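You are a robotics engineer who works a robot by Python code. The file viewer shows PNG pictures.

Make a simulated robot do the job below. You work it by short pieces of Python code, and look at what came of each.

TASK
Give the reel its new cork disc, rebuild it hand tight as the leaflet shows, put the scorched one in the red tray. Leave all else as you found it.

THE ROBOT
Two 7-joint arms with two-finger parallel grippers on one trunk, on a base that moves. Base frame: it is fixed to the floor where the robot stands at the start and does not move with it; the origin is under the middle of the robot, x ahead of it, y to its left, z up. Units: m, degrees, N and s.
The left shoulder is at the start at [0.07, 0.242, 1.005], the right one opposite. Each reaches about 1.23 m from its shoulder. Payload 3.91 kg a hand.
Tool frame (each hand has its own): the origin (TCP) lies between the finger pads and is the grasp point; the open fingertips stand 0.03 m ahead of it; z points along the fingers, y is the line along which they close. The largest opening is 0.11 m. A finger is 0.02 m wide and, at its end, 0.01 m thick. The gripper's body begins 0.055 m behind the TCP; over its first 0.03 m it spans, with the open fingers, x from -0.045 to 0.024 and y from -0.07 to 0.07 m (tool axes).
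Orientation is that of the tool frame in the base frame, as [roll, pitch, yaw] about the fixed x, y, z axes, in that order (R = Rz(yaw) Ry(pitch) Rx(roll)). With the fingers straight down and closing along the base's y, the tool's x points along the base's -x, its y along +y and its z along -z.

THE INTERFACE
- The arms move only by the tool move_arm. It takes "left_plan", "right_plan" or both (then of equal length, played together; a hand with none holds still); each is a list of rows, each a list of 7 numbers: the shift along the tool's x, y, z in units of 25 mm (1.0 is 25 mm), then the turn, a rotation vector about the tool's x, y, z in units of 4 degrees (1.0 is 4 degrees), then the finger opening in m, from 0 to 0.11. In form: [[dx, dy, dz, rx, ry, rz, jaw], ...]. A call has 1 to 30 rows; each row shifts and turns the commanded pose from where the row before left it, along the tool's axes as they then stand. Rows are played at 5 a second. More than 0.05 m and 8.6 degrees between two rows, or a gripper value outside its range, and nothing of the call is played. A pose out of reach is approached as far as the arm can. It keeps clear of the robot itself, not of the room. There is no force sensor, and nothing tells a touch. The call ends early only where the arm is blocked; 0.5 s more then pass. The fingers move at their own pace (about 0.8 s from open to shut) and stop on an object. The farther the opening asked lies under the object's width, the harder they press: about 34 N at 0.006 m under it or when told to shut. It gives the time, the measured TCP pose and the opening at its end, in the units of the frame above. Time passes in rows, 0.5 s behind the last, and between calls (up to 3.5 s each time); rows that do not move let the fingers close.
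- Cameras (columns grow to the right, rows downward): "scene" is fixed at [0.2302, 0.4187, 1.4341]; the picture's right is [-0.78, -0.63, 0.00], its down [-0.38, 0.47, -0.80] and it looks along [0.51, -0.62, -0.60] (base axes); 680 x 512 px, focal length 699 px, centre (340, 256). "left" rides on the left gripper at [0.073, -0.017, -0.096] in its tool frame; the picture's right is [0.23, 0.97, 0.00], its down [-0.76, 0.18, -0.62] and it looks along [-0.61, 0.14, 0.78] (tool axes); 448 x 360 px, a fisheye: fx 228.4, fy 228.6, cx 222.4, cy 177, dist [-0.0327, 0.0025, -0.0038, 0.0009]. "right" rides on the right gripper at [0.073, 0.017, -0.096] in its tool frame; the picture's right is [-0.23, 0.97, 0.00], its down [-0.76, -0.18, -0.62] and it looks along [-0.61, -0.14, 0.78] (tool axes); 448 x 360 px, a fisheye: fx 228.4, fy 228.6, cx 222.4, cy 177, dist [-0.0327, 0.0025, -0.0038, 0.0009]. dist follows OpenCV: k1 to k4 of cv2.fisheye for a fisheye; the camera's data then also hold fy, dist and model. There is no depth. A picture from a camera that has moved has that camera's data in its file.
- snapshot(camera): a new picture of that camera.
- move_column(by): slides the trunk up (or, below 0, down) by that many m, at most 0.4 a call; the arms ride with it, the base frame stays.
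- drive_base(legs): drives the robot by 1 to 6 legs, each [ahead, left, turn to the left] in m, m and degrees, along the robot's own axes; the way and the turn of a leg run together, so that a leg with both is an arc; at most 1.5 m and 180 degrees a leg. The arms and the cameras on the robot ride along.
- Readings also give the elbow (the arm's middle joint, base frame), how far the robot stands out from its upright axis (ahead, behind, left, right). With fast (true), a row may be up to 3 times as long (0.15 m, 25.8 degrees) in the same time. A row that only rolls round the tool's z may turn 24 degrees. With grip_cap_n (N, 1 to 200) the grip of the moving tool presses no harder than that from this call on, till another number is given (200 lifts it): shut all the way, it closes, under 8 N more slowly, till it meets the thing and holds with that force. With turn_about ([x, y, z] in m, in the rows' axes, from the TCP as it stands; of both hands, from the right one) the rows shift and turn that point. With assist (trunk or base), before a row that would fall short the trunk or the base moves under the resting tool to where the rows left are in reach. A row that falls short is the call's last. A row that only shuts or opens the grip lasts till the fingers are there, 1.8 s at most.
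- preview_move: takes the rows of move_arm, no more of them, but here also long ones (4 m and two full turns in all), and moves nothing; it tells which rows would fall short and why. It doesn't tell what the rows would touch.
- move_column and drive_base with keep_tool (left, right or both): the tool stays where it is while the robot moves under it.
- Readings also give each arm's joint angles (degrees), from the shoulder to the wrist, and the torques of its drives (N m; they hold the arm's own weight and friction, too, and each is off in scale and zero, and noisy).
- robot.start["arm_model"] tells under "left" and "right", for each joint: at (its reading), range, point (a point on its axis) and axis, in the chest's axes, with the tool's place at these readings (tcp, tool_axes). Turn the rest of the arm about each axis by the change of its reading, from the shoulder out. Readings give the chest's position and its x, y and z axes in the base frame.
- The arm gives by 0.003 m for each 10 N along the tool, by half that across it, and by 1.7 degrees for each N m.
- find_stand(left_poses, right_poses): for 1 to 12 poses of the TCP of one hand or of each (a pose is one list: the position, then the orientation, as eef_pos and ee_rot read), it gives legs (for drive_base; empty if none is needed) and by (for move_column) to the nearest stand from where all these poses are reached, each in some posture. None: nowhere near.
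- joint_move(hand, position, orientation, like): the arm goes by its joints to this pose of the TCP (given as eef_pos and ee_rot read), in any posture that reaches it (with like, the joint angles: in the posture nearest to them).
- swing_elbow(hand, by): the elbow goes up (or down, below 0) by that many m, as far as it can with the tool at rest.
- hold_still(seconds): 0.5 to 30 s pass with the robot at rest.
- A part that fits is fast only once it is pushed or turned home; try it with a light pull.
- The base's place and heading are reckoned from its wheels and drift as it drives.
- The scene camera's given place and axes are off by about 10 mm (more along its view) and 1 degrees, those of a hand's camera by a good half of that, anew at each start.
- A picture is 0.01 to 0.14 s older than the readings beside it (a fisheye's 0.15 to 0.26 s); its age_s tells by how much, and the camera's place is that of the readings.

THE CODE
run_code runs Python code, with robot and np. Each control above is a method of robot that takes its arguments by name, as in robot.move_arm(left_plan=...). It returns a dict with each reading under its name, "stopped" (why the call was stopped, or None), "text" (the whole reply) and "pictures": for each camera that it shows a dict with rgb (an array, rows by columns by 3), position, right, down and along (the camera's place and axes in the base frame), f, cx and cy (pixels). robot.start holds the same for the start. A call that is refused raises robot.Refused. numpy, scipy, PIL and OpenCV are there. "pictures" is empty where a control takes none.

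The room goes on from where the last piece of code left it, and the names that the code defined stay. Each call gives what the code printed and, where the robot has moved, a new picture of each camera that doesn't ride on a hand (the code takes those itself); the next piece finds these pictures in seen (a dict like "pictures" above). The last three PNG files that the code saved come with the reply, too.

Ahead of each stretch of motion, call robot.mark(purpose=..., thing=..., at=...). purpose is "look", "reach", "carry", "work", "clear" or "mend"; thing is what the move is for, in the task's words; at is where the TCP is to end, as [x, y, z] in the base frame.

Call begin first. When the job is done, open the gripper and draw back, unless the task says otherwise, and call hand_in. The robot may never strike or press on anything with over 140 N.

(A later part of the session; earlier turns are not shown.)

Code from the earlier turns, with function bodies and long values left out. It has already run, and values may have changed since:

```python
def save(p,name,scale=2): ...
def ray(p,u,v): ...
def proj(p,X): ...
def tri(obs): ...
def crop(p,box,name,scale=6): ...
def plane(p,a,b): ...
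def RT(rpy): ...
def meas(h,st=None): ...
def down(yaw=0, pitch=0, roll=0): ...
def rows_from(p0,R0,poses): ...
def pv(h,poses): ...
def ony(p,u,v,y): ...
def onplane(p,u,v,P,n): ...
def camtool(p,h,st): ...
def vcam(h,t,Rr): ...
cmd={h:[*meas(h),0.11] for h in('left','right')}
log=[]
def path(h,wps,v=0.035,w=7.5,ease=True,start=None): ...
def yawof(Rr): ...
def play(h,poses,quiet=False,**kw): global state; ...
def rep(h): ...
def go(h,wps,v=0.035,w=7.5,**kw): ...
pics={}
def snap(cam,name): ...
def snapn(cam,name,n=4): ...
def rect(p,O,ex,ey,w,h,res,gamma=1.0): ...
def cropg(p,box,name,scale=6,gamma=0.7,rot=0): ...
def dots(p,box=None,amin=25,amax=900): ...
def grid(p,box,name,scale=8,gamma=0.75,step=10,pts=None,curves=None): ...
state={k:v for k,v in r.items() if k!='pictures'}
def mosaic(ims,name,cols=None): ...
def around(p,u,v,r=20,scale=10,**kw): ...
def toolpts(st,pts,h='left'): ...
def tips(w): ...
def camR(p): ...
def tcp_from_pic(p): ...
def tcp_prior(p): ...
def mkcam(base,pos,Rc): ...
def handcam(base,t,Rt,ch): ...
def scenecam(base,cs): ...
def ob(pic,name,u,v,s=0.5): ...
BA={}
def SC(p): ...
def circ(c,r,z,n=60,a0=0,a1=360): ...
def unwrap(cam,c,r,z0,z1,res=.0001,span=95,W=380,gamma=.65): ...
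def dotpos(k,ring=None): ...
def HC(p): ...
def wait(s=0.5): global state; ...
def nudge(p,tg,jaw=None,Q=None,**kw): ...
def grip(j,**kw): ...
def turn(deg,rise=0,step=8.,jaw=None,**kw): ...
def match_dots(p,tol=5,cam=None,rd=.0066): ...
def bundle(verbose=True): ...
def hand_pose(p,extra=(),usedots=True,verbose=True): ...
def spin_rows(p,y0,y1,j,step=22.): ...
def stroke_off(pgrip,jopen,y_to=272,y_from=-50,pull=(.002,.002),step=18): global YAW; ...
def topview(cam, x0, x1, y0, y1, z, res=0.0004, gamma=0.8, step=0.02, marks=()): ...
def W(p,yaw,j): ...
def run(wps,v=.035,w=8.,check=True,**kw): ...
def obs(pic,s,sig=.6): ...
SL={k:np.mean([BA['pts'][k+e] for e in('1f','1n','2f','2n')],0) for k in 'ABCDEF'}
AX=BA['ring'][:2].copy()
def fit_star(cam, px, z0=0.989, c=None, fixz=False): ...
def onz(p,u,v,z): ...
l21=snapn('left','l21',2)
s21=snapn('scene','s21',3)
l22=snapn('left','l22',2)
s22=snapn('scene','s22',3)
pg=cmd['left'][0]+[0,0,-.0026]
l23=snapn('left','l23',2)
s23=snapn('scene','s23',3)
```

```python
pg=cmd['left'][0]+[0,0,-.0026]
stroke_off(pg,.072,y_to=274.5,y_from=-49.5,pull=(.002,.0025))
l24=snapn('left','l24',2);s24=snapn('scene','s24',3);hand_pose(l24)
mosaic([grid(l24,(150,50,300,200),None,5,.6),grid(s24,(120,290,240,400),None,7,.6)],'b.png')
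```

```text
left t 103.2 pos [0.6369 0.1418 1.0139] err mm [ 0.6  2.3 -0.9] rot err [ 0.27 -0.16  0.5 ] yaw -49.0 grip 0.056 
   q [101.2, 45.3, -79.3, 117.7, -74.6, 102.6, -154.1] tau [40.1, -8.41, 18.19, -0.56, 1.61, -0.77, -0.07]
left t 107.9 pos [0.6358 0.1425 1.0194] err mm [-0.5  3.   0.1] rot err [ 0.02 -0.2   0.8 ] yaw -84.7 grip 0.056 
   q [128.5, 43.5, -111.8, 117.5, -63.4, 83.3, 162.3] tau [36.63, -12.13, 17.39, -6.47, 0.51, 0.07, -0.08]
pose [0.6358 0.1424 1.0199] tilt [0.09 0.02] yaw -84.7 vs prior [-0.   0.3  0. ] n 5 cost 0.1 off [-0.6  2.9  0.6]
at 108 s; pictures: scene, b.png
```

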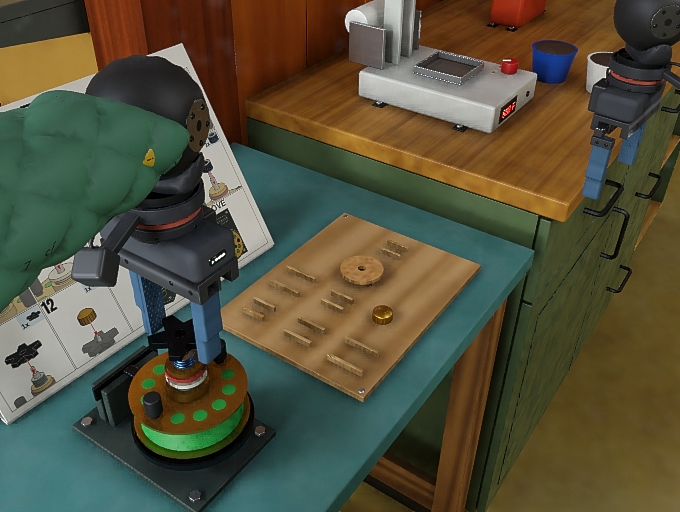

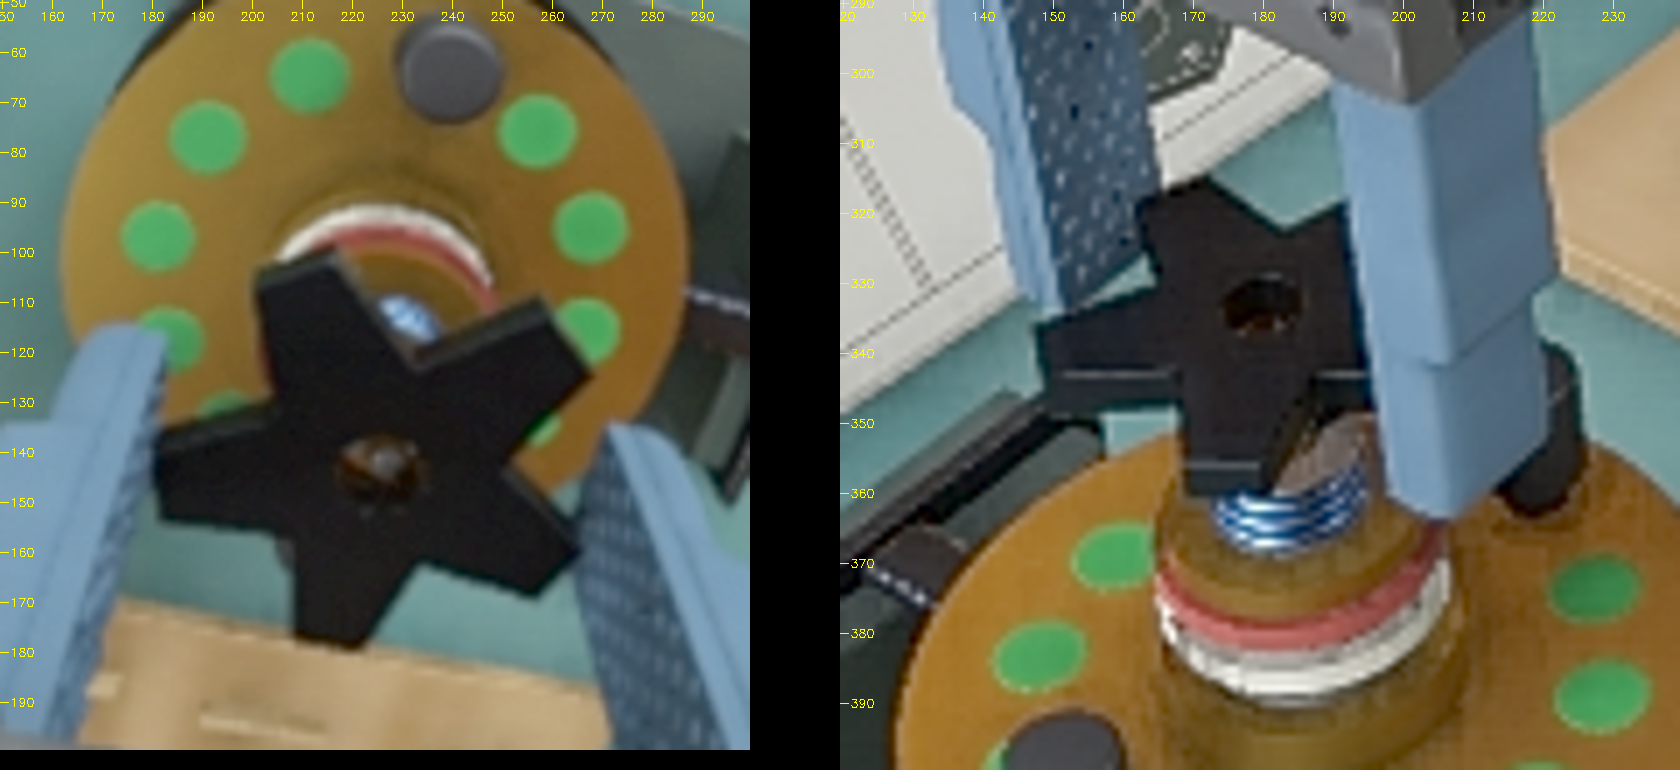

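```python
def toolcam(p): return handcam(p,np.zeros(3),down(0),BA['ch'])  # frame: x away from the camera, y left, z up, origin at the TCP
print(fit_star(toolcam(l24),[(200.3,107),(217.8,100.5),(257.3,110.5),(268,124.5),(265.8,160),(257.3,169),(222.3,179.7),(208,178.2),(181.5,153),(180,141.5)],z0=-.02))
OFF=np.array([.0015,.0025,.0012])
robot.mark(purpose='carry',thing='star wheel',at=[*SL['A'][:2],.881])
c=cmd['left'][0];A_=SL['A'][:2]
r=run([(c+[0,0,.022],down(274.5),0.),W([.625,.07,1.04],250,0.),W([.597,-.03,.96],210,0.),W([*A_,.902],184.3,0.),W([*A_,.8797],184.3,0.)],v=[.011,.035,.035,.035,.01]);YAW=184.3
l25=snapn('left','l25',2);s25=snapn('scene','s25',4);hand_pose(l25,usedots=False)
cropg(l25,(0,0,448,240),'a.png',3,0.8)
mosaic([grid(s25,(150,325,220,400),None,10,.6,step=5),grid(s25,(310,300,400,390),None,8,.8,step=5)],'b.png')
```

```text
(array([ 0.1005,  0.    , -1.8885, 10.2447, -0.0688, -0.0188]), np.float64(0.0))
left t 111.6 pos [ 0.589  -0.0559  0.8821] err mm [0.5 2.2 3.6] rot err [-0.2  -0.02  0.4 ] yaw -175.3 grip 0.056 
   q [110.3, 24.9, -103.0, 118.6, -76.0, 77.6, 95.0] tau [40.33, -2.76, 15.74, -2.31, 0.32, -0.16, -0.03]
pose [ 0.5889 -0.0561  0.8817] tilt [ 0.06 -0.11] yaw -175.2 vs prior [0. 0. 0.] n 0 cost 0.0 off [0.4 2.  3.2]
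at 112 s; pictures: scene, a.png, b.png
```

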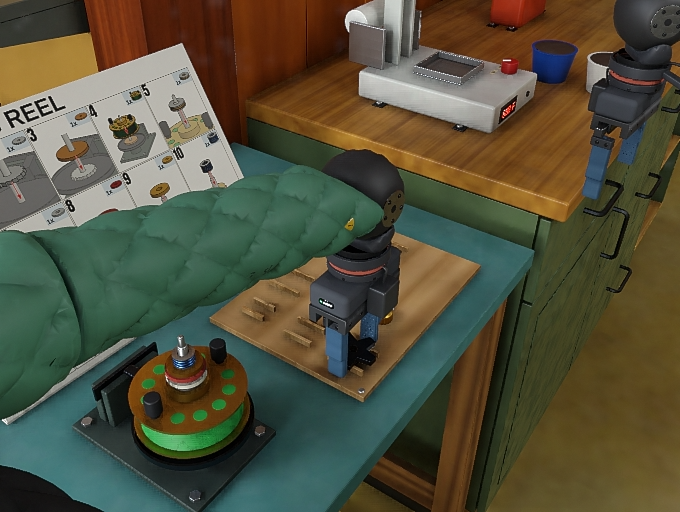

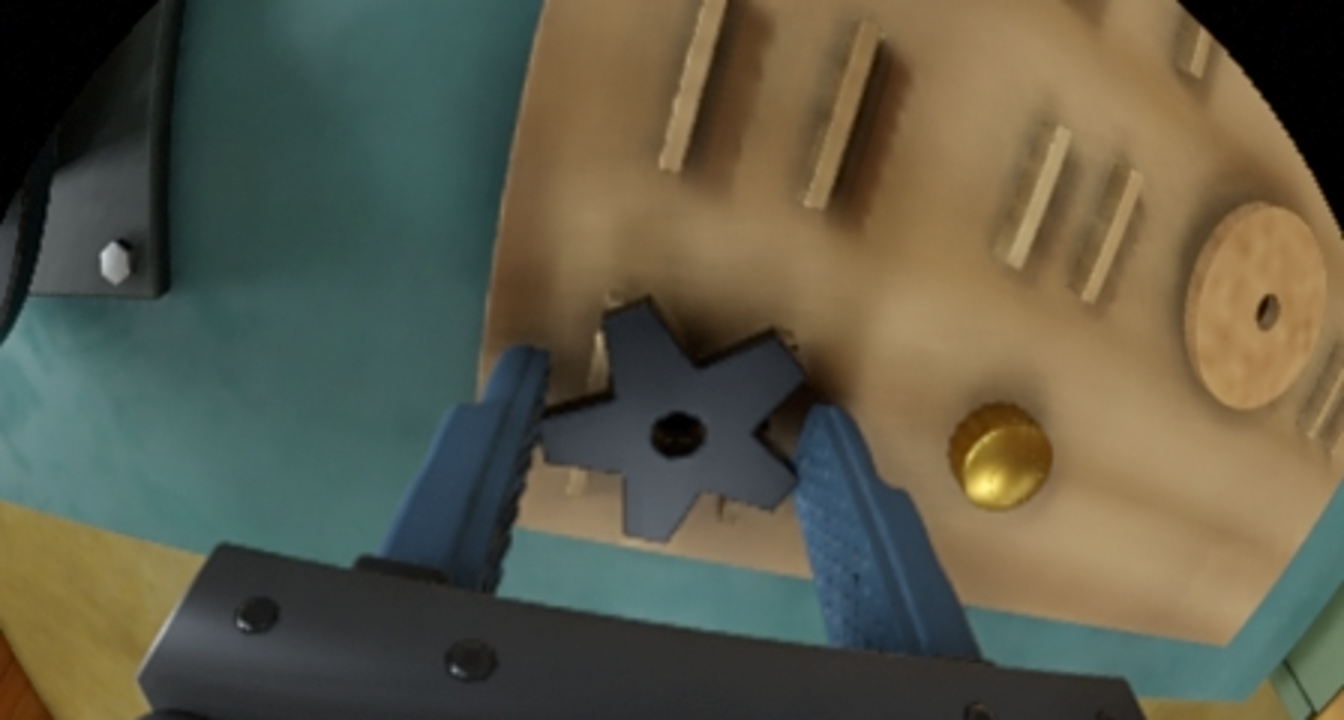

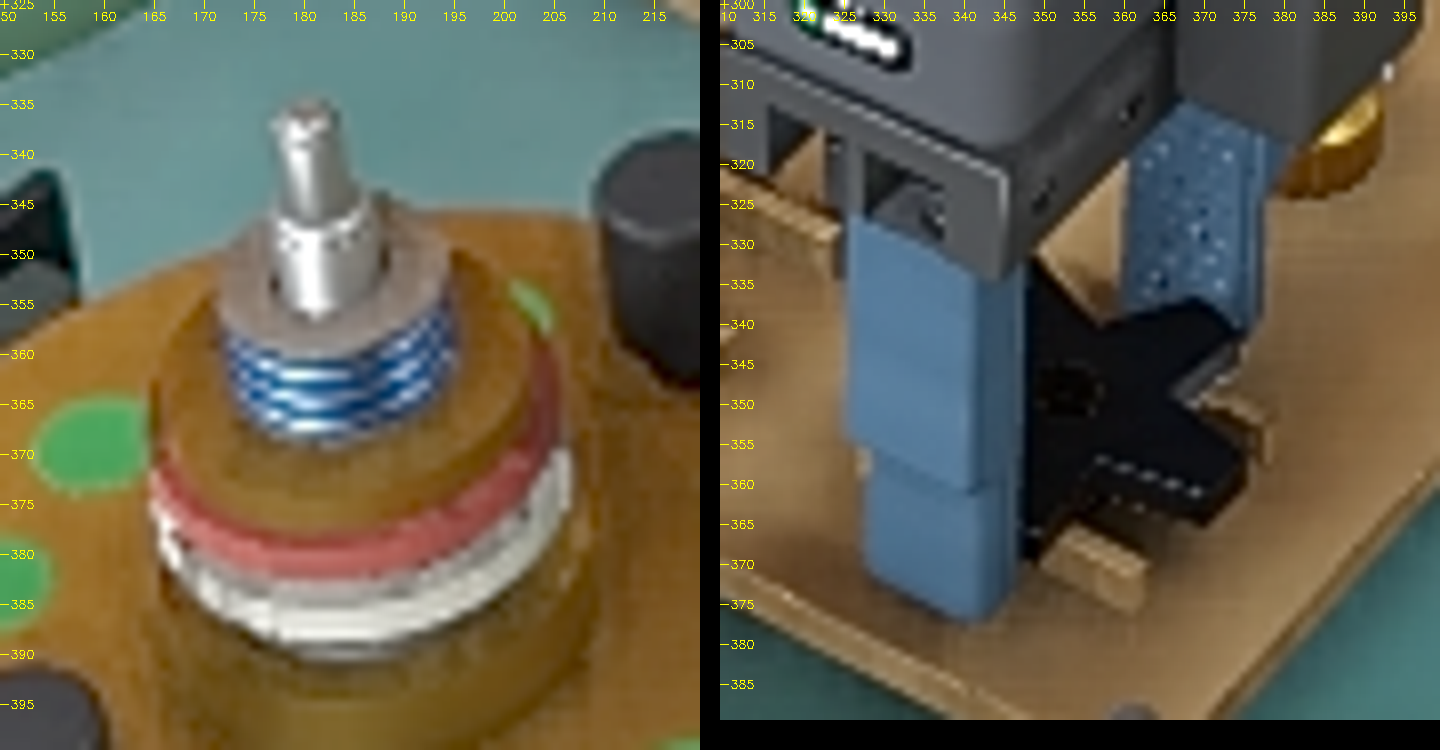

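```python
print(state['left_elbow'])
sc=SC(s25)
mosaic([unwrap(sc,AX,r,.925,.99,res=.00007) for r in(.0103,.0173,.0195,.0205)],'a.png')
c=cmd['left'][0]+[0,0,.001]
play('left',[(c,down(YAW),.07)],quiet=True)
l26=snapn('left','l26',2)
robot.mark(purpose='reach',thing='spring',at=[*AX,.998])
OFF=np.array([.0002,.0027,.0002])
RY=146
r=run([(c+[0,0,.022],down(YAW),.07),W([.60,-.02,.98],173,.06),W([.625,.07,1.05],157,.045),W([.635,.13,1.05],148,.04),W([*AX,1.04],RY,.04),W([*AX,.998],RY,.038)],v=[.015,.035,.035,.035,.02,.012]);YAW=RY
l27=snapn('left','l27',3);s27=snapn('scene','s27',3);t,Rt=hand_pose(l27)
mosaic([grid(l27,(170,70,280,190),None,7,.6,curves=[proj(HC(l27),circ(AX,r,z)) for r,z in[(.0103,.9775),(.0173,.965),(.003,.995)]]),grid(s27,(130,300,240,410),None,7,.6,pts=proj(SC(s27),t+Rt.apply(tips(state['left_grip_width']))))],'b.png')
```

```text
[0.5481, 0.4337, 1.1713]
left t 116.1 pos [0.6354 0.1402 0.9989] err mm [-1.2  0.   1.1] rot err [-0.14 -0.03  0.6 ] yaw 146.6 grip 0.0384 
   q [112.4, 46.1, -94.6, 118.5, -71.2, 92.5, 38.8] tau [39.33, -7.76, 18.65, -3.41, 0.39, -0.14, -0.03]
pose [0.6364 0.1408 0.9997] tilt [ 0.08 -0.13] yaw 146.6 vs prior [ 0.7 -0.1  1.1] n 5 cost 1.7 off [-0.2  0.6  1.9]
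at 116 s; pictures: scene, a.png, b.png
```

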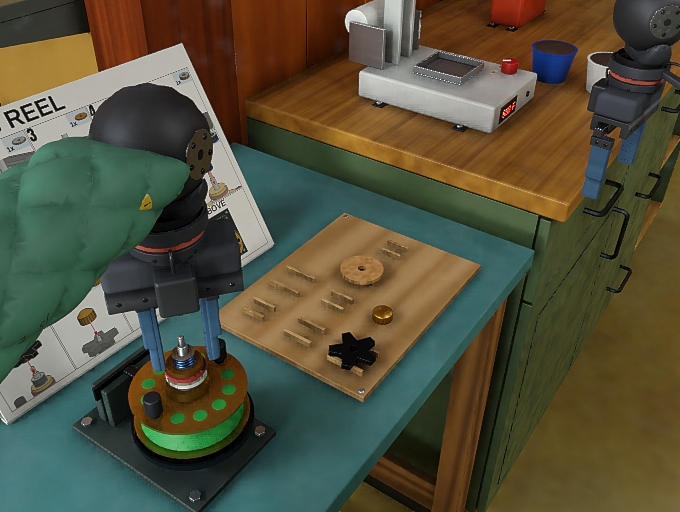

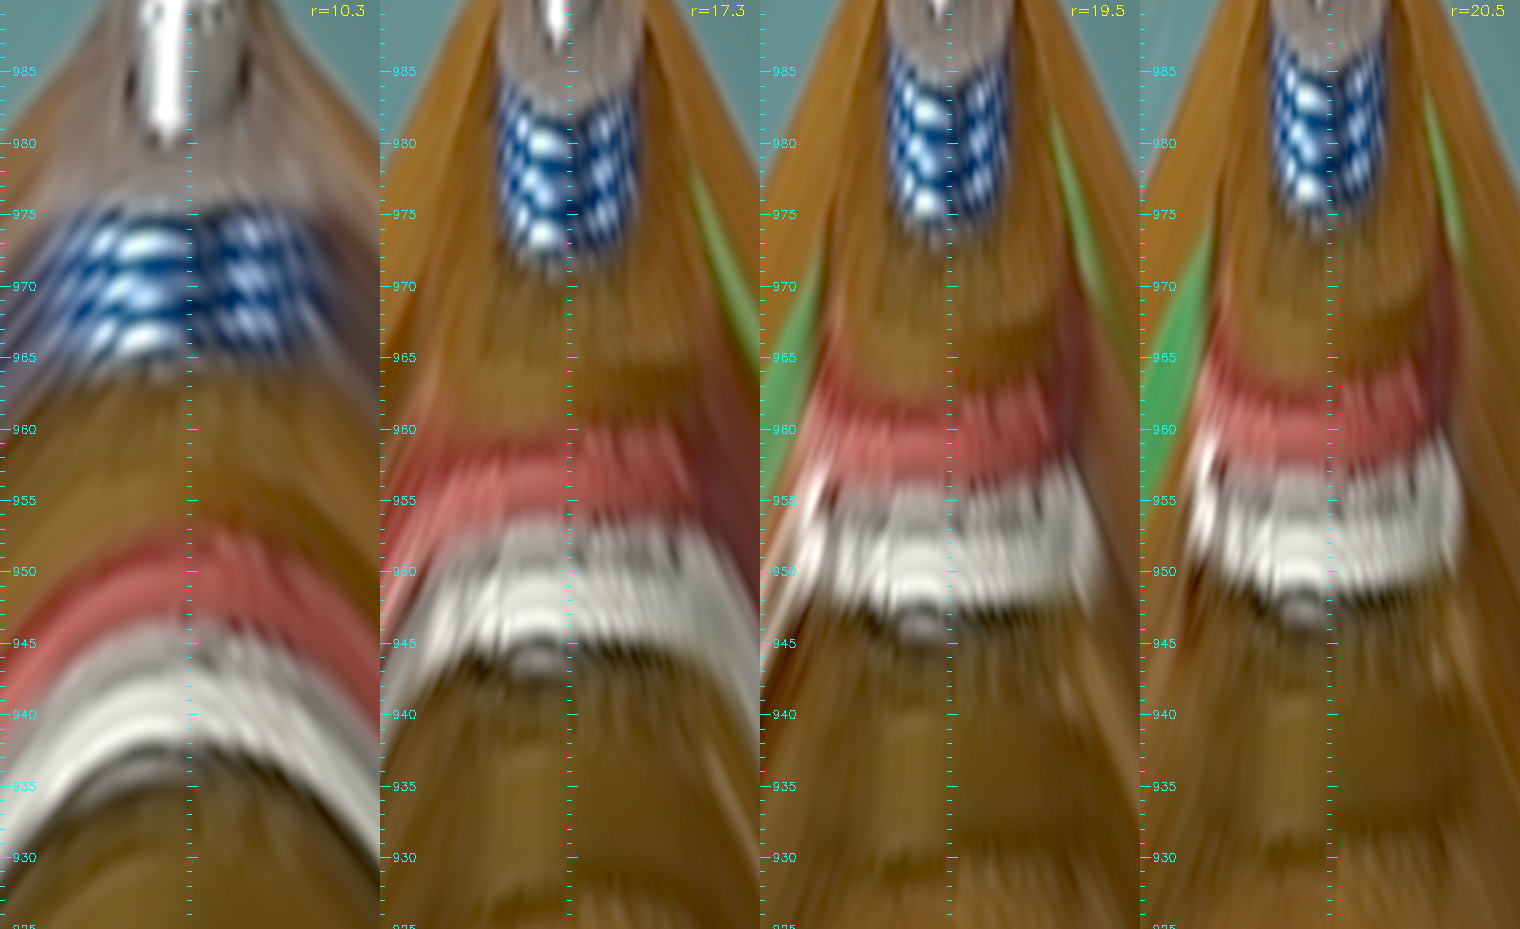

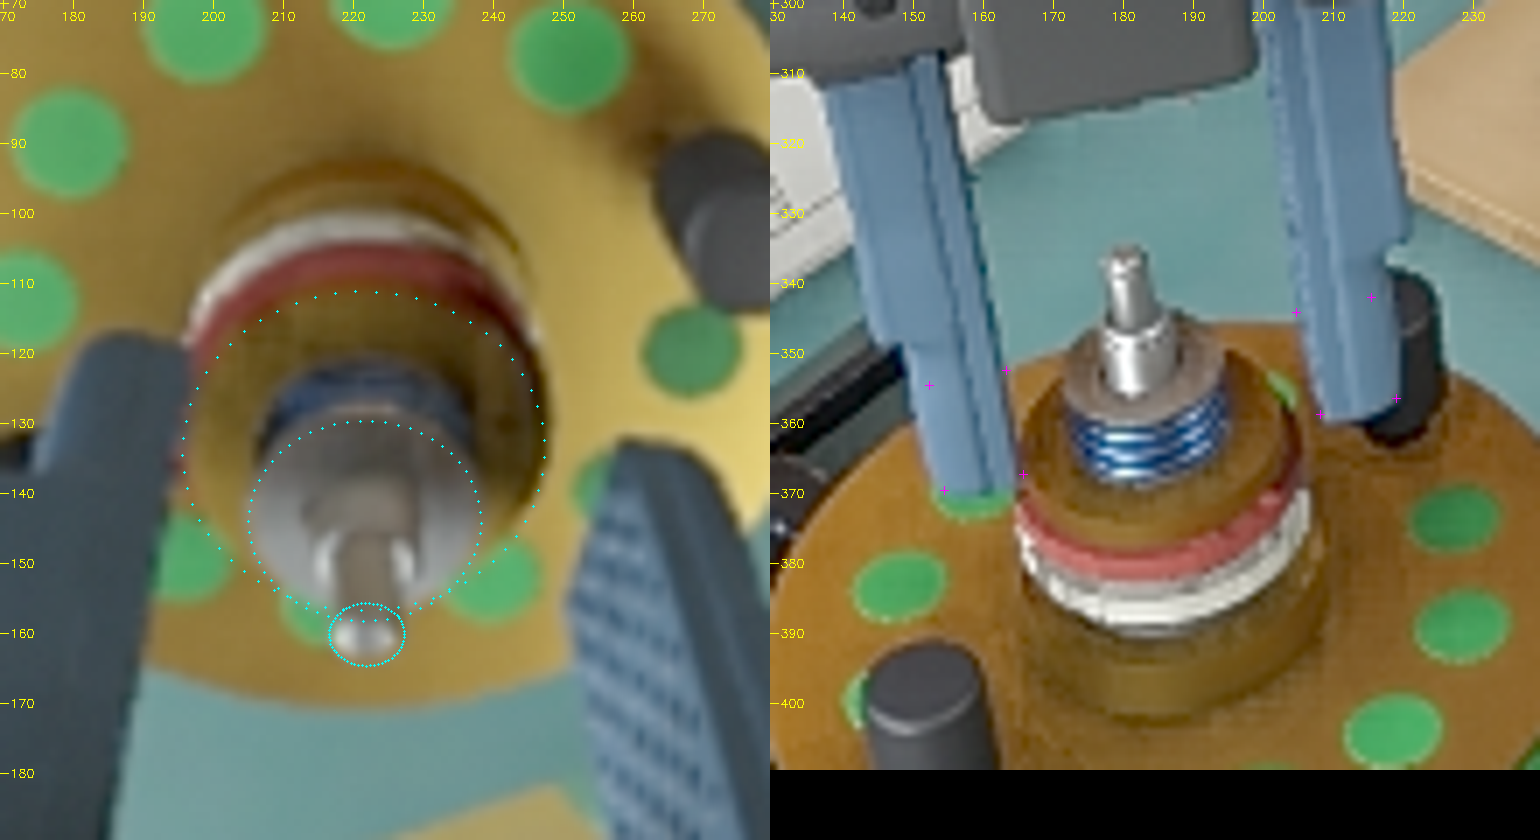

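```python
def centre_grip(p,tg,jmid,**kw):
    c=cmd['left'][0]+(np.array(tg)-p['T'][0])
    return play('left',[(c,down(YAW),jmid),(c,down(YAW),0.)],**kw)
centre_grip(l27,[*AX,.998],.030)
l28=snapn('left','l28',3);t,Rt=hand_pose(l28)
def carry_to_board(xy,zc,zclear,yaw=184.3,push=.001,off=(.0015,.0023,.0015)):
    global OFF,YAW
    c=cmd['left'][0];y0=YAW;OFF=np.array(off)
    mid=np.array([.5*AX[0]+.5*xy[0],.75*AX[1]+.25*xy[1]]);mid2=np.array([.1*AX[0]+.9*xy[0],.12*AX[1]+.88*xy[1]])
    r=run([(np.r_[c[:2],zclear],down(y0),0.),W([*mid,zclear+.005],y0+(yaw-y0)*.3,0.),W([*mid2,.95],y0+(yaw-y0)*.85,0.),W([*xy,zc+.02],yaw,0.),W([*xy,zc-push],yaw,0.)],v=[.012,.035,.035,.03,.01]);YAW=yaw
    return r
SPR=np.array([.609,-.19])
if .018<state['left_grip_width']<.023:
    robot.mark(purpose='carry',thing='spring',at=[*SPR,.88])
    carry_to_board(SPR,.8468+(t[2]-.9645),1.04,off=(.002,.0023,.0018))
    l29=snapn('left','l29',2);s29=snapn('scene','s29',4);print(state['left_elbow'])
    cropg(l29,(0,0,448,240),'a.png',3,0.8)
    mosaic([grid(s29,(150,325,220,400),None,10,.6,step=5),grid(l28,(170,70,280,190),None,6,.6)],'b.png')
```

```text
left t 116.8 pos [0.6366 0.142  0.996 ] err mm [-0.4 -0.3 -0.1] rot err [-0.06 -0.08  0.6 ] yaw 146.6 grip 0.0189 
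   q [112.3, 46.3, -94.6, 118.5, -71.4, 92.5, 38.6] tau [36.93, -7.87, 16.98, -3.9, 0.5, 0.03, -0.09]
pose [0.6369 0.1424 0.9966] tilt [ 0.12 -0.12] yaw 146.6 vs prior [-0.3 -0.5  0.3] n 5 cost 0.4 off [-0.1  0.1  0.4]
left t 120.7 pos [ 0.6118 -0.1935  0.8809] err mm [ 4.8 -1.2  4.8] rot err [0.  0.  0.6] yaw -175.1 grip 0.0189 
   q [109.7, 10.0, -102.5, 105.5, -73.6, 76.6, 96.2] tau [44.04, 0.61, 17.42, -3.24, 0.42, -0.22, -0.05]
[0.5802, 0.2996, 1.181]
at 121 s; pictures: scene, a.png, b.png
```

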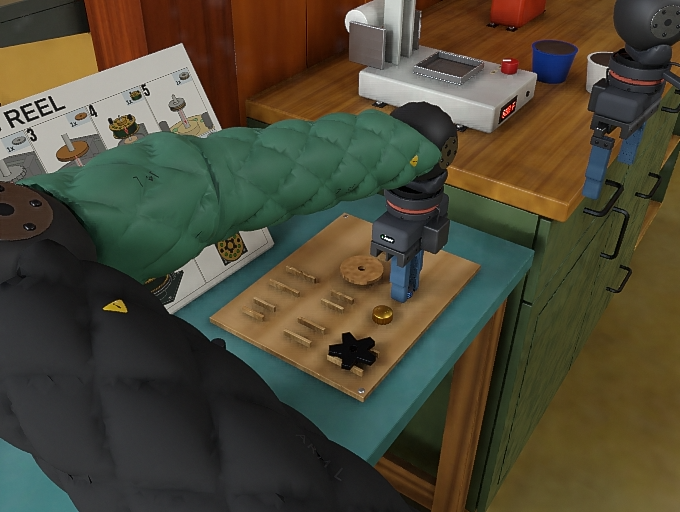

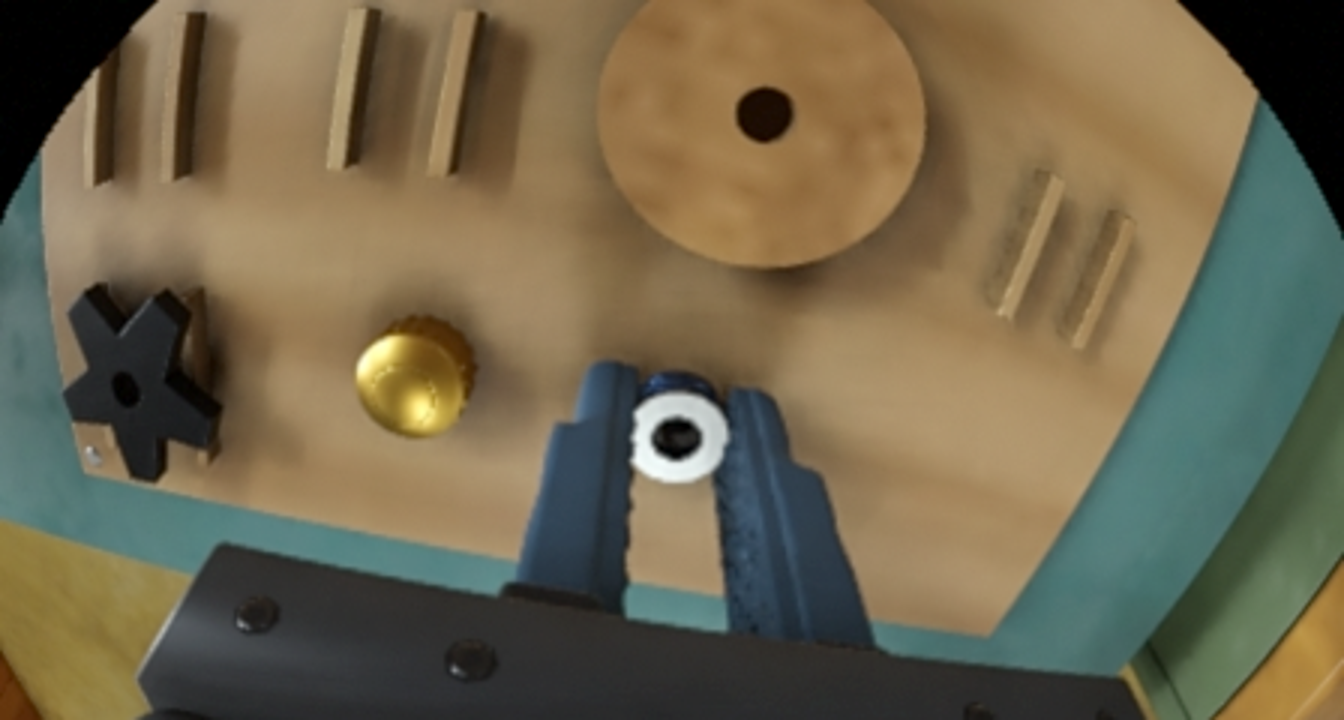

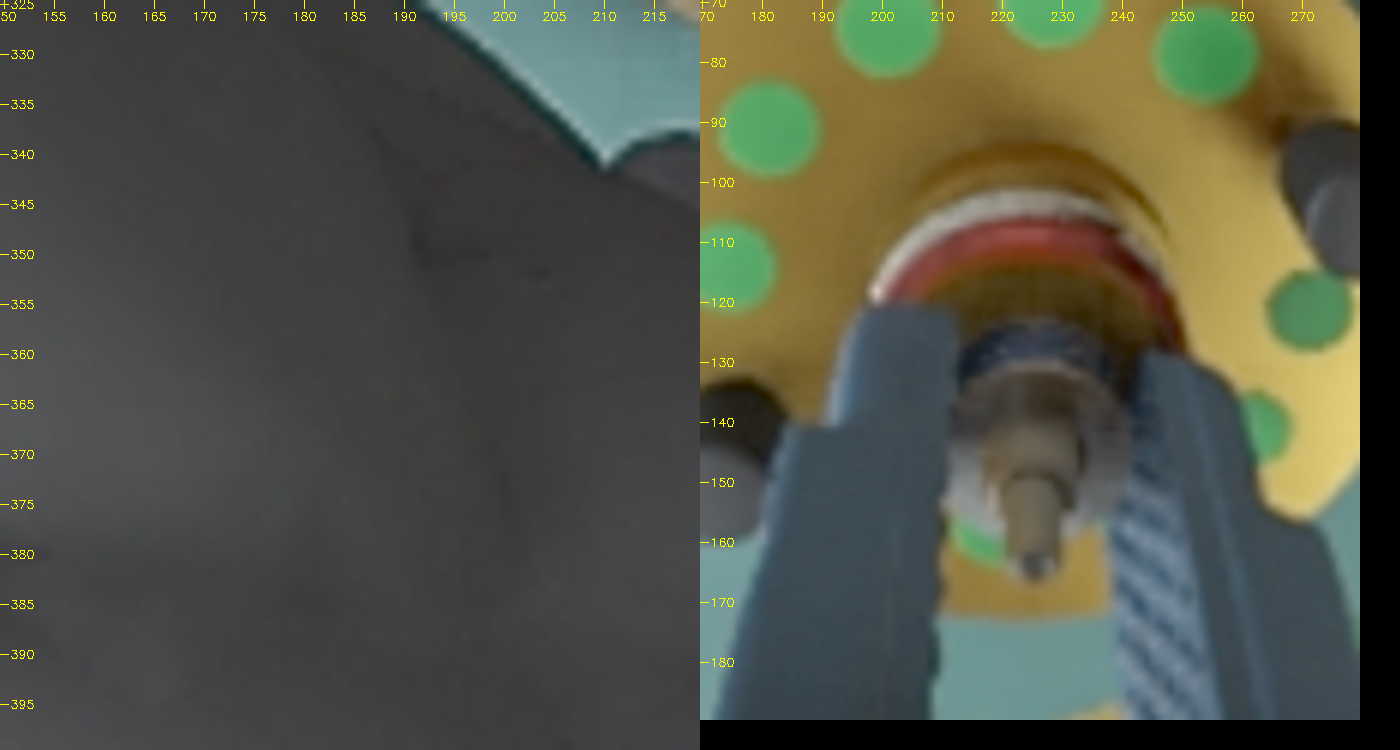

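```python
for h,c,st in log:
    p,Rr=meas('left',st)
    print(st['t'],c[0].round(3),round(yawof(c[1])),((p-c[0])*1e3).round(1),(Rr*c[1].inv()).as_rotvec(degrees=True).round(1),st['robot x, y, heading'],st['chest position'],st['chest axes'][2][:2],st['left_joint torques'][0])
print(tcp_from_pic(l29)[0])
```

```text
2.8 [0.79  0.28  1.075] -15 [-0.4  2.  -0.1] [0.  0.3 0. ] [0.0018, -0.0005, -0.3] [0.0058, 0.0001, 1.0054] [0.0062, -0.0006] 37.09
4.8 [0.636 0.147 1.065] -45 [0.4 3.7 1.9] [-0.1 -0.1 -0.1] [0.0018, -0.0005, -0.3] [0.0069, -0.0019, 1.0061] [0.0065, -0.0019] 39.69
6.9 [0.636 0.14  1.02 ] -45 [-2.   1.6  0.5] [ 0.1  0.2 -0.1] [0.0018, -0.0005, -0.3] [0.007, -0.0016, 1.0061] [0.0066, -0.0016] 40.95
8.5 [0.639 0.141 1.021] -45 [-2.5  1.6  1.8] [-0.1 -0.1  0. ] [0.0018, -0.0005, -0.3] [0.0071, -0.0016, 1.0061] [0.0066, -0.0016] 40.97
9.3 [0.639 0.141 1.021] -45 [-2.3  1.2  1.7] [-0.1 -0.1 -0.1] [0.0018, -0.0005, -0.3] [0.0069, -0.0017, 1.0061] [0.0065, -0.0017] 40.05
12.3 [0.639 0.141 1.022] 59 [-2.1  1.8  1.5] [ 0.2 -0.   0.3] [0.0018, -0.0005, -0.3] [0.006, -0.0006, 1.0046] [0.0059, -0.0008] 37.88
15.2 [0.639 0.141 1.022] 163 [-1.7  2.1  0.8] [-0.   0.3 -0.1] [0.0018, -0.0005, -0.3] [0.0055, -0.0011, 1.0036] [0.005, -0.0012] 37.04
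18.1 [0.639 0.141 1.024] -93 [-1.4  1.7 -1.4] [-0.2  0.2 -0. ] [0.0018, -0.0005, -0.3] [0.0072, -0.0013, 1.0053] [0.0056, -0.0015] 38.43
21.6 [0.639 0.141 1.022] -50 [-1.5  1.7 -0.2] [-0.1  0.2  0. ] [0.0018, -0.0005, -0.3] [0.0064, -0.0015, 1.0025] [0.0066, -0.0016] 39.99
26.9 [0.638 0.141 1.027] -88 [-1.2  1.3 -4.6] [0.3 0.1 0.3] [0.0018, -0.0005, -0.3] [0.0056, -0.001, 1.0034] [0.0066, -0.0008] 40.73
31.0 [0.638 0.141 1.024] -50 [-0.9  1.8  0.4] [ 0.1 -0.  -0.1] [0.0018, -0.0005, -0.3] [0.0078, 0.0002, 1.003] [0.0069, -0.0014] 40.45
35.4 [0.638 0.141 1.028] -88 [-1.4  1.8 -3. ] [0.2 0.  0.4] [0.0018, -0.0005, -0.3] [0.0068, 0.0003, 1.0052] [0.0069, -0.0013] 42.55
39.5 [0.638 0.141 1.025] -50 [0.3 1.4 0.4] [ 0.3 -0.2  0.4] [0.0018, -0.0005, -0.3] [0.0075, -0.001, 1.0025] [0.0072, -0.0013] 40.91
44.0 [0.638 0.141 1.029] -88 [-0.6  2.4 -3.1] [-0.   0.3  0.1] [0.0018, -0.0005, -0.3] [0.0071, -0.0017, 1.0038] [0.0063, -0.0013] 40.72
48.2 [0.637 0.141 1.026] -50 [-0.2  2.9 -0.2] [-0.3 -0.1 -0. ] [0.0018, -0.0005, -0.3] [0.0076, -0.0022, 1.0072] [0.0068, -0.0014] 39.86
53.5 [0.637 0.141 1.03 ] -88 [0.5 1.2 0.2] [-0.   0.   0.5] [0.0018, -0.0005, -0.3] [0.0074, -0.0011, 1.0033] [0.0063, -0.0017] 37.47
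57.1 [ 0.602 -0.137  0.878] -176 [3.  2.1 1.8] [ 0.  -0.2  0.3] [0.0018, -0.0005, -0.3] [0.0069, -0.004, 1.006] [0.0068, -0.0036] 41.87
57.9 [ 0.602 -0.137  0.877] -176 [1.9 2.5 1.8] [ 0.  -0.2  0.3] [0.0018, -0.0005, -0.3] [0.0069, -0.0042, 1.0057] [0.0069, -0.0038] 42.81
63.2 [0.637 0.141 1.01 ] -50 [0.4 2.4 0.5] [ 0.1 -0.1  0.5] [0.0018, -0.0005, -0.3] [0.007, -0.002, 1.0069] [0.0066, -0.0016] 40.45
64.1 [0.636 0.14  1.01 ] -50 [-0.1  3.5  0.2] [ 0.1 -0.   0.5] [0.0018, -0.0005, -0.3] [0.0072, -0.0016, 1.0069] [0.0067, -0.0012] 40.34
67.3 [0.636 0.14  1.01 ] 58 [-0.1  2.1 -0.6] [0.1 0.2 0.4] [0.0018, -0.0005, -0.3] [0.0074, -0.0021, 1.0028] [0.0066, -0.0014] 42.48
70.4 [0.636 0.14  1.012] -85 [ 1.   3.1 -1.6] [ 0.2 -0.2  0.4] [0.0018, -0.0005, -0.3] [0.0066, -0.0017, 1.0042] [0.0069, -0.0013] 41.49
75.2 [0.636 0.14  1.011] -50 [1.1 3.2 0.3] [-0.2 -0.1  0.3] [0.0019, -0.0005, -0.3] [0.0071, -0.0017, 1.0041] [0.0074, -0.0013] 39.59
79.6 [0.636 0.14  1.015] -85 [-0.4  2.6 -3. ] [0.1 0.  0.4] [0.0018, -0.0005, -0.3] [0.0077, -0.0001, 1.0035] [0.0074, -0.0013] 41.56
84.6 [0.636 0.139 1.012] -50 [-0.3  2.5 -0.5] [ 0.2 -0.2  0.4] [0.0018, -0.0005, -0.3] [0.0077, -0.0011, 1.0043] [0.0071, -0.001] 41.21
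89.3 [0.636 0.139 1.016] -85 [ 0.7  3.8 -3.6] [ 0.2 -0.1  0.6] [0.0018, -0.0005, -0.3] [0.0074, -0.0014, 1.0039] [0.0068, -0.0012] 40.67
94.0 [0.636 0.139 1.013] -50 [0.7 3.8 0.3] [-0.   0.   0.5] [0.0018, -0.0005, -0.3] [0.0063, -0.0015, 1.0023] [0.0067, -0.0012] 39.89
98.4 [0.636 0.139 1.017] -85 [ 0.3  3.  -1.9] [0.2 0.  0.3] [0.0018, -0.0005, -0.3] [0.0067, -0.0021, 1.0049] [0.0071, -0.0012] 39.65
103.2 [0.636 0.139 1.015] -50 [ 0.6  2.3 -0.9] [ 0.3 -0.2  0.5] [0.0018, -0.0005, -0.3] [0.0066, -0.002, 1.0052] [0.007, -0.0011] 40.1
107.9 [0.636 0.139 1.019] -85 [-0.5  3.   0.1] [ 0.  -0.2  0.8] [0.0018, -0.0005, -0.3] [0.0068, -0.0019, 1.0044] [0.0062, -0.0016] 36.63
111.6 [ 0.588 -0.058  0.879] -176 [0.5 2.2 3.6] [-0.2 -0.   0.4] [0.0018, -0.0005, -0.3] [0.0072, -0.0031, 1.0047] [0.0064, -0.0029] 40.33
112.8 [ 0.588 -0.058  0.88 ] -176 [ 1.6  0.9 -0. ] [-0.1  0.1  0.4] [0.0018, -0.0005, -0.3] [0.0067, -0.0032, 1.0041] [0.0069, -0.0031] 42.89
116.1 [0.637 0.14  0.998] 146 [-1.2  0.   1.1] [-0.1 -0.   0.6] [0.0018, -0.0005, -0.3] [0.0064, -0.002, 1.0051] [0.0066, -0.0016] 39.33
116.8 [0.637 0.142 0.996] 146 [-0.4 -0.3 -0.1] [-0.1 -0.1  0.6] [0.0018, -0.0005, -0.3] [0.006, -0.0021, 1.0051] [0.0062, -0.0016] 36.93
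120.7 [ 0.607 -0.192  0.876] -176 [ 4.8 -1.2  4.8] [0.  0.  0.6] [0.0018, -0.0005, -0.3] [0.0071, -0.0042, 1.0044] [0.007, -0.0041] 44.04
[ 0.61172846 -0.19243027  0.8794318 ]
at 121 s; pictures: none, as the robot has not moved
```

```python
cmd['left'][1]=down(YAW+.55)
def release(dz,j):
    c=cmd['left'][0]+[0,0,dz]
    return play('left',[(c,down(YAW),0.),(c,down(YAW),0.),(c,down(YAW),j)])
def to_reel(z,j,yaw=146,j0=None,off=(-.0002,.0003,.0008),zclear=1.045,xy=None):
    global OFF,YAW
    c=cmd['left'][0];y0=YAW;j0=cmd['left'][2] if j0 is None else j0;OFF=np.array(off);xy=AX if xy is None else xy
    m1=c[:2]*.88+xy*.12;m2=c[:2]*.3+xy*.7;m3=c[:2]*.05+xy*.95;jj=lambda a:j0+(j-j0)*a
    r=run([(c+[0,0,.022],down(y0),j0),W([*m1,.97],y0+(yaw-y0)*.2,jj(.3)),W([*m2,zclear+.008],y0+(yaw-y0)*.7,jj(.8)),W([*m3,zclear+.005],yaw,j),W([*xy,zclear-.005],yaw,j),W([*xy,z],yaw,j)],v=[.015,.035,.035,.035,.02,.013]);YAW=yaw
    return r
def look_reel(n,curves=(),lbox=(165,70,285,190),sbox=(130,315,240,425)):
    l=snapn('left','l%s'%n,3);s=snapn('scene','s%s'%n,3);t,Rt=hand_pose(l)
    mosaic([grid(l,lbox,None,6,.6,curves=[proj(HC(l),circ(AX,r,z)) for r,z in curves]),grid(s,sbox,None,7,.6,pts=proj(SC(s),t+Rt.apply(tips(state['left_grip_width']))))],'b.png')
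    return l,s,t
release(-.002,.033);l30=snapn('left','l30',2)
robot.mark(purpose='reach',thing='gold washer',at=[*AX,.9913])
to_reel(.9918,.05)
l,s,t=look_reel(31,[(.0173,.9645),(.005,.9645)])
```

```text
left t 121.5 pos [ 0.611  -0.1923  0.8778] err mm [4.  0.  3.7] rot err [0.1  0.01 0.2 ] yaw -175.5 grip 0.033 
   q [109.6, 10.1, -102.5, 105.6, -73.8, 76.5, 96.0] tau [42.42, 0.05, 15.82, -2.34, 0.58, 0.05, 0.0]
left t 125.6 pos [0.64   0.1448 0.9927] err mm [3.  2.2 1.7] rot err [0.11 0.17 0.  ] yaw 146.0 grip 0.0497 
   q [112.0, 46.3, -94.7, 118.1, -71.6, 92.7, 37.7] tau [39.41, -9.1, 18.8, -3.91, 0.45, -0.16, -0.07]
pose [0.6406 0.1446 0.994 ] tilt [-0.08  0.07] yaw 146.1 vs prior [0.9 0.1 1.9] n 5 cost 4.1 off [3.6 2.  3. ]
at 126 s; pictures: scene, b.png
```

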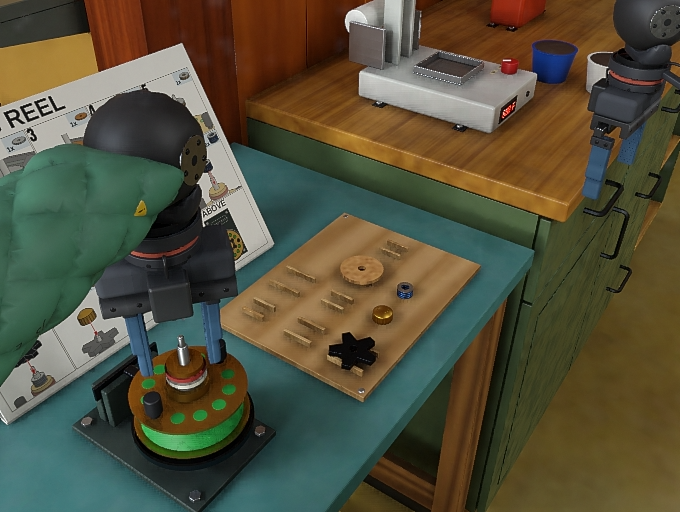

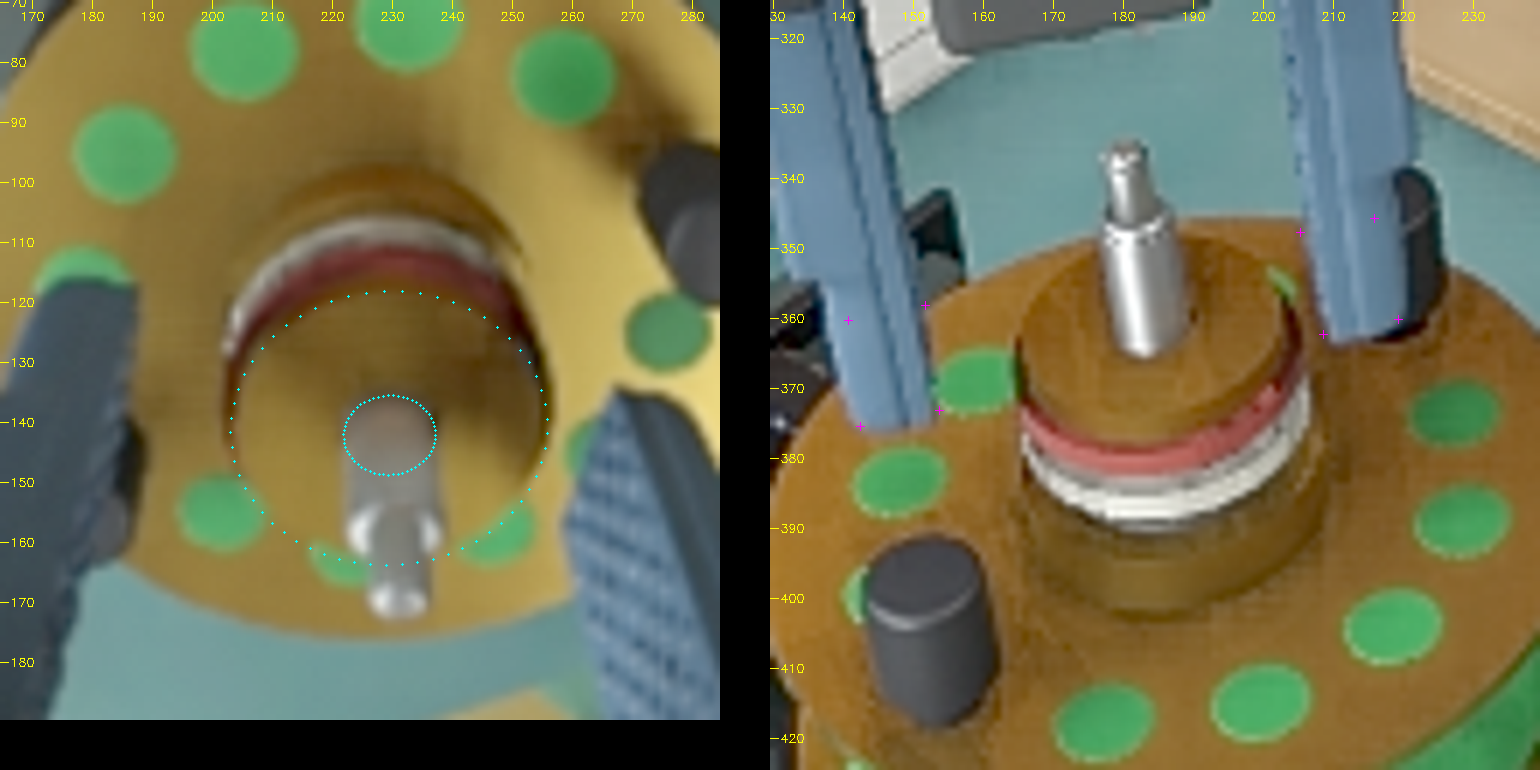

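```python
for n in('l27','l28','l31'):
    p=pics[n];print(n,[(k,(proj(HC(p),dotpos(k))-[u,v]).round(2).tolist(),a) for k,u,v,a in match_dots(p)],tcp_from_pic(p)[0].round(4),p['st']['left_eef_pos'],p['T'][0].round(4))
def tip_edge(s,u0,u1,v0,v1):
    a=s['f32'];b=(a[...,2]-a[...,0])[v0:v1,u0:u1].mean(1)
    hi=b[:3].mean();lo=b[-3:].mean();w=np.clip((b-lo)/(hi-lo),0,1);i=np.argmax(w<.5)
    return v0+i-1+(w[i-1]-.5)/(w[i-1]-w[i])
def tipcheck(l,s):
    out=[]
    t,Rt=l['T'];w=l['st']['left_grip_width'];sc=SC(s);xs=1 if Rt.apply([1,0,0])@(sc['position']-t)>0 else -1
    for sy in(-1,1):
        q=proj(sc,t+Rt.apply([xs*.0097,sy*(w/2+.004),.03]));u=int(round(q[0]));v=int(round(q[1]))
        e=tip_edge(s,u-1,u+2,v-5,v+6);out.append(round(float(e-q[1]),2))
    return out
for a,b in[('l2','s2'),('l4','s3'),('l8','s8'),('l17','s17'),('l27','s27'),('l31','s31')]:
    print(a,tipcheck(pics[a],pics[b]))
```

```text
l27 [(6, [0.1, 0.0], 0.91), (7, [0.05, -0.02], 0.92), (8, [-0.06, -0.05], 0.92), (9, [-0.1, -0.02], 0.91), (10, [-0.01, 0.08], 0.91)] [0.6359 0.1414 0.9982] [0.6354, 0.1402, 0.9989] [0.6364 0.1408 0.9997]
l28 [(6, [0.0, 0.01], 0.92), (7, [0.02, -0.01], 0.93), (8, [-0.01, -0.05], 0.93), (9, [0.03, -0.0], 0.93), (10, [-0.02, 0.07], 0.92)] [0.6379 0.1437 0.9965] [0.6366, 0.142, 0.996] [0.6369 0.1424 0.9966]
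l31 [(0, [0.08, 0.03], 0.84), (6, [0.11, 0.09], 0.91), (7, [0.1, -0.04], 0.9), (8, [-0.13, -0.07], 0.9), (9, [-0.19, -0.01], 0.91)] [0.6394 0.1441 0.9913] [0.64, 0.1448, 0.9927] [0.6406 0.1446 0.994 ]
l2 [1.7, 0.4]
l4 [0.78, 0.75]
l8 [1.33, 0.6]
l17 [0.83, 0.4]
l27 [2.6, 2.22]
l31 [1.44, 1.79]
at 126 s; pictures: none, as the robot has not moved
```

```python
def zeff(l,s,verbose=True):
    e=tipcheck(l,s);z=l['T'][0][2]-(np.mean(e)-.25)/.8*1e-3
    if verbose: print('tipcheck',e,'tip z',round(z-.03,4),'prior tip z',round(tcp_prior(l)[0][2]-.03,4))
    return z
z=zeff(l,s)
go('left',[(cmd['left'][0]+np.r_[AX-t[:2],.9912-z],down(YAW),.044)])
l,s,t=look_reel(32,[(.0173,.9645),(.005,.9645)]);z=zeff(l,s)
```

```text
tipcheck [1.44, 1.79] tip z 0.9623 prior tip z 0.962
left t 126.5 pos [0.6357 0.1422 0.9895] err mm [ 2.5  1.3 -0.4] rot err [ 0.  -0.   0.2] yaw 146.2 grip 0.0439 
   q [112.0, 46.4, -94.7, 118.7, -71.7, 92.5, 38.2] tau [38.4, -8.24, 18.61, -3.49, 0.42, -0.13, -0.06]
pose [0.6366 0.1419 0.99  ] tilt [ 0.03 -0.03] yaw 146.2 vs prior [ 1.  -1.  -0.1] n 5 cost 3.3 off [3.4 1.  0. ]
tipcheck [0.89, 1.06] tip z 0.9591 prior tip z 0.96
at 127 s; pictures: scene, b.png
```

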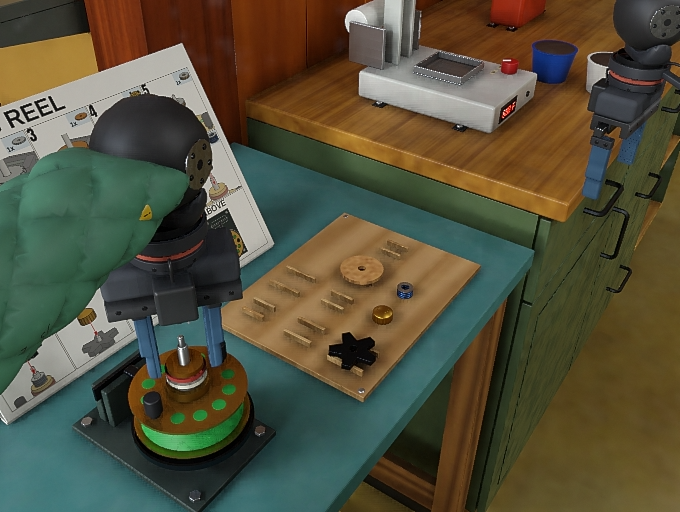

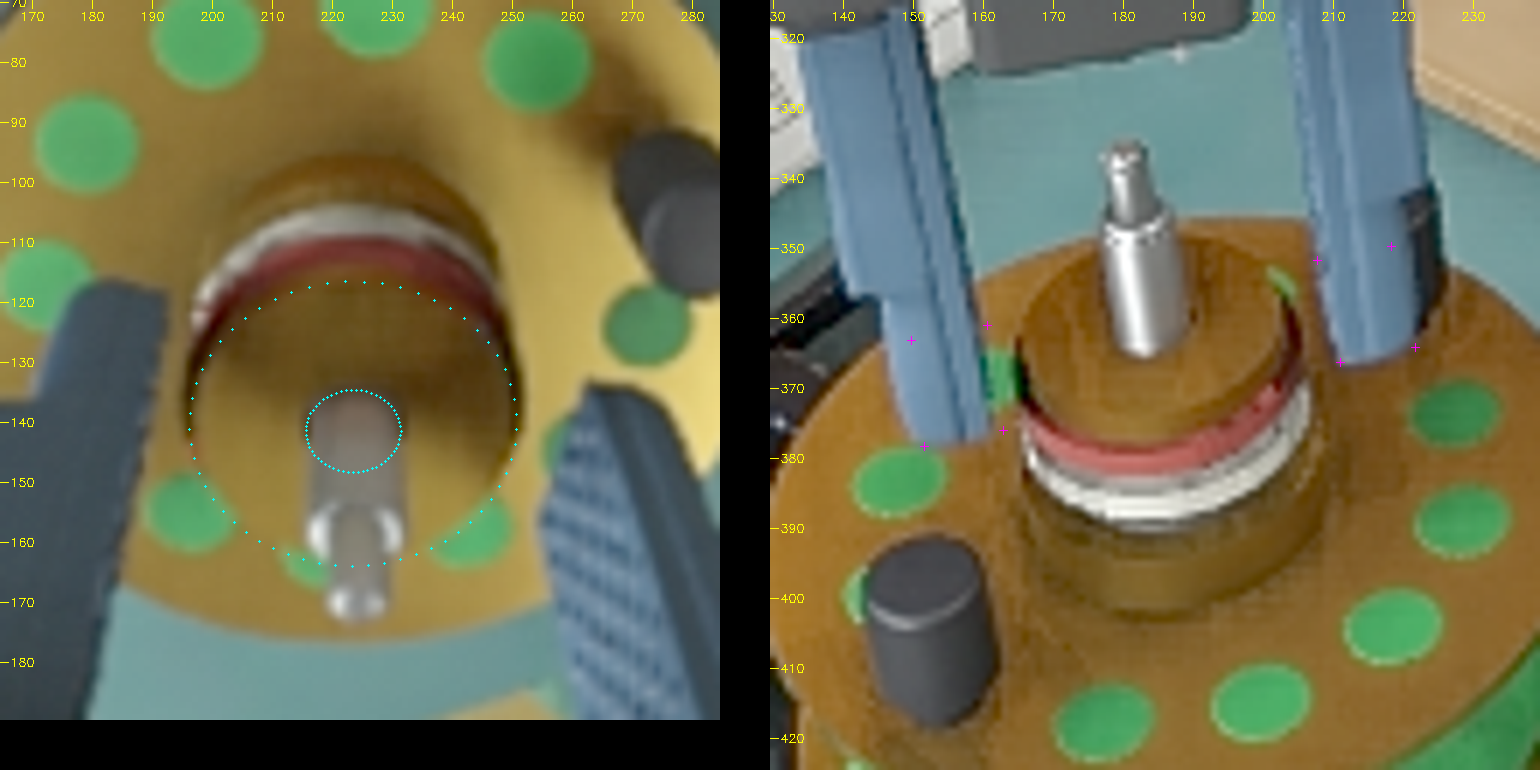

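```python
go('left',[(cmd['left'][0]+[0,.0007,.0018],down(YAW),.044)])
l,s,t=look_reel(33,[(.0173,.9645),(.005,.9645)]);z=zeff(l,s)
if .9606<z-.03<.9625:
    grip(0.);l,s,t=look_reel(34,[(.0173,.9645),(.005,.9645)]);z=zeff(l,s)
```

```text
left t 127.1 pos [0.6359 0.1429 0.9919] err mm [2.7 1.3 0.2] rot err [-0.  -0.   0.1] yaw 146.1 grip 0.0439 
   q [112.0, 46.4, -94.6, 118.7, -71.6, 92.6, 38.1] tau [39.05, -7.89, 18.59, -3.07, 0.47, -0.04, -0.11]
pose [0.6365 0.1427 0.9909] tilt [ 0.07 -0.1 ] yaw 146.1 vs prior [ 0.1 -0.9 -0.6] n 5 cost 2.4 off [ 3.4  1.1 -0.8]
tipcheck [0.72, 0.79] tip z 0.9603 prior tip z 0.9616
at 127 s; pictures: scene, b.png
```

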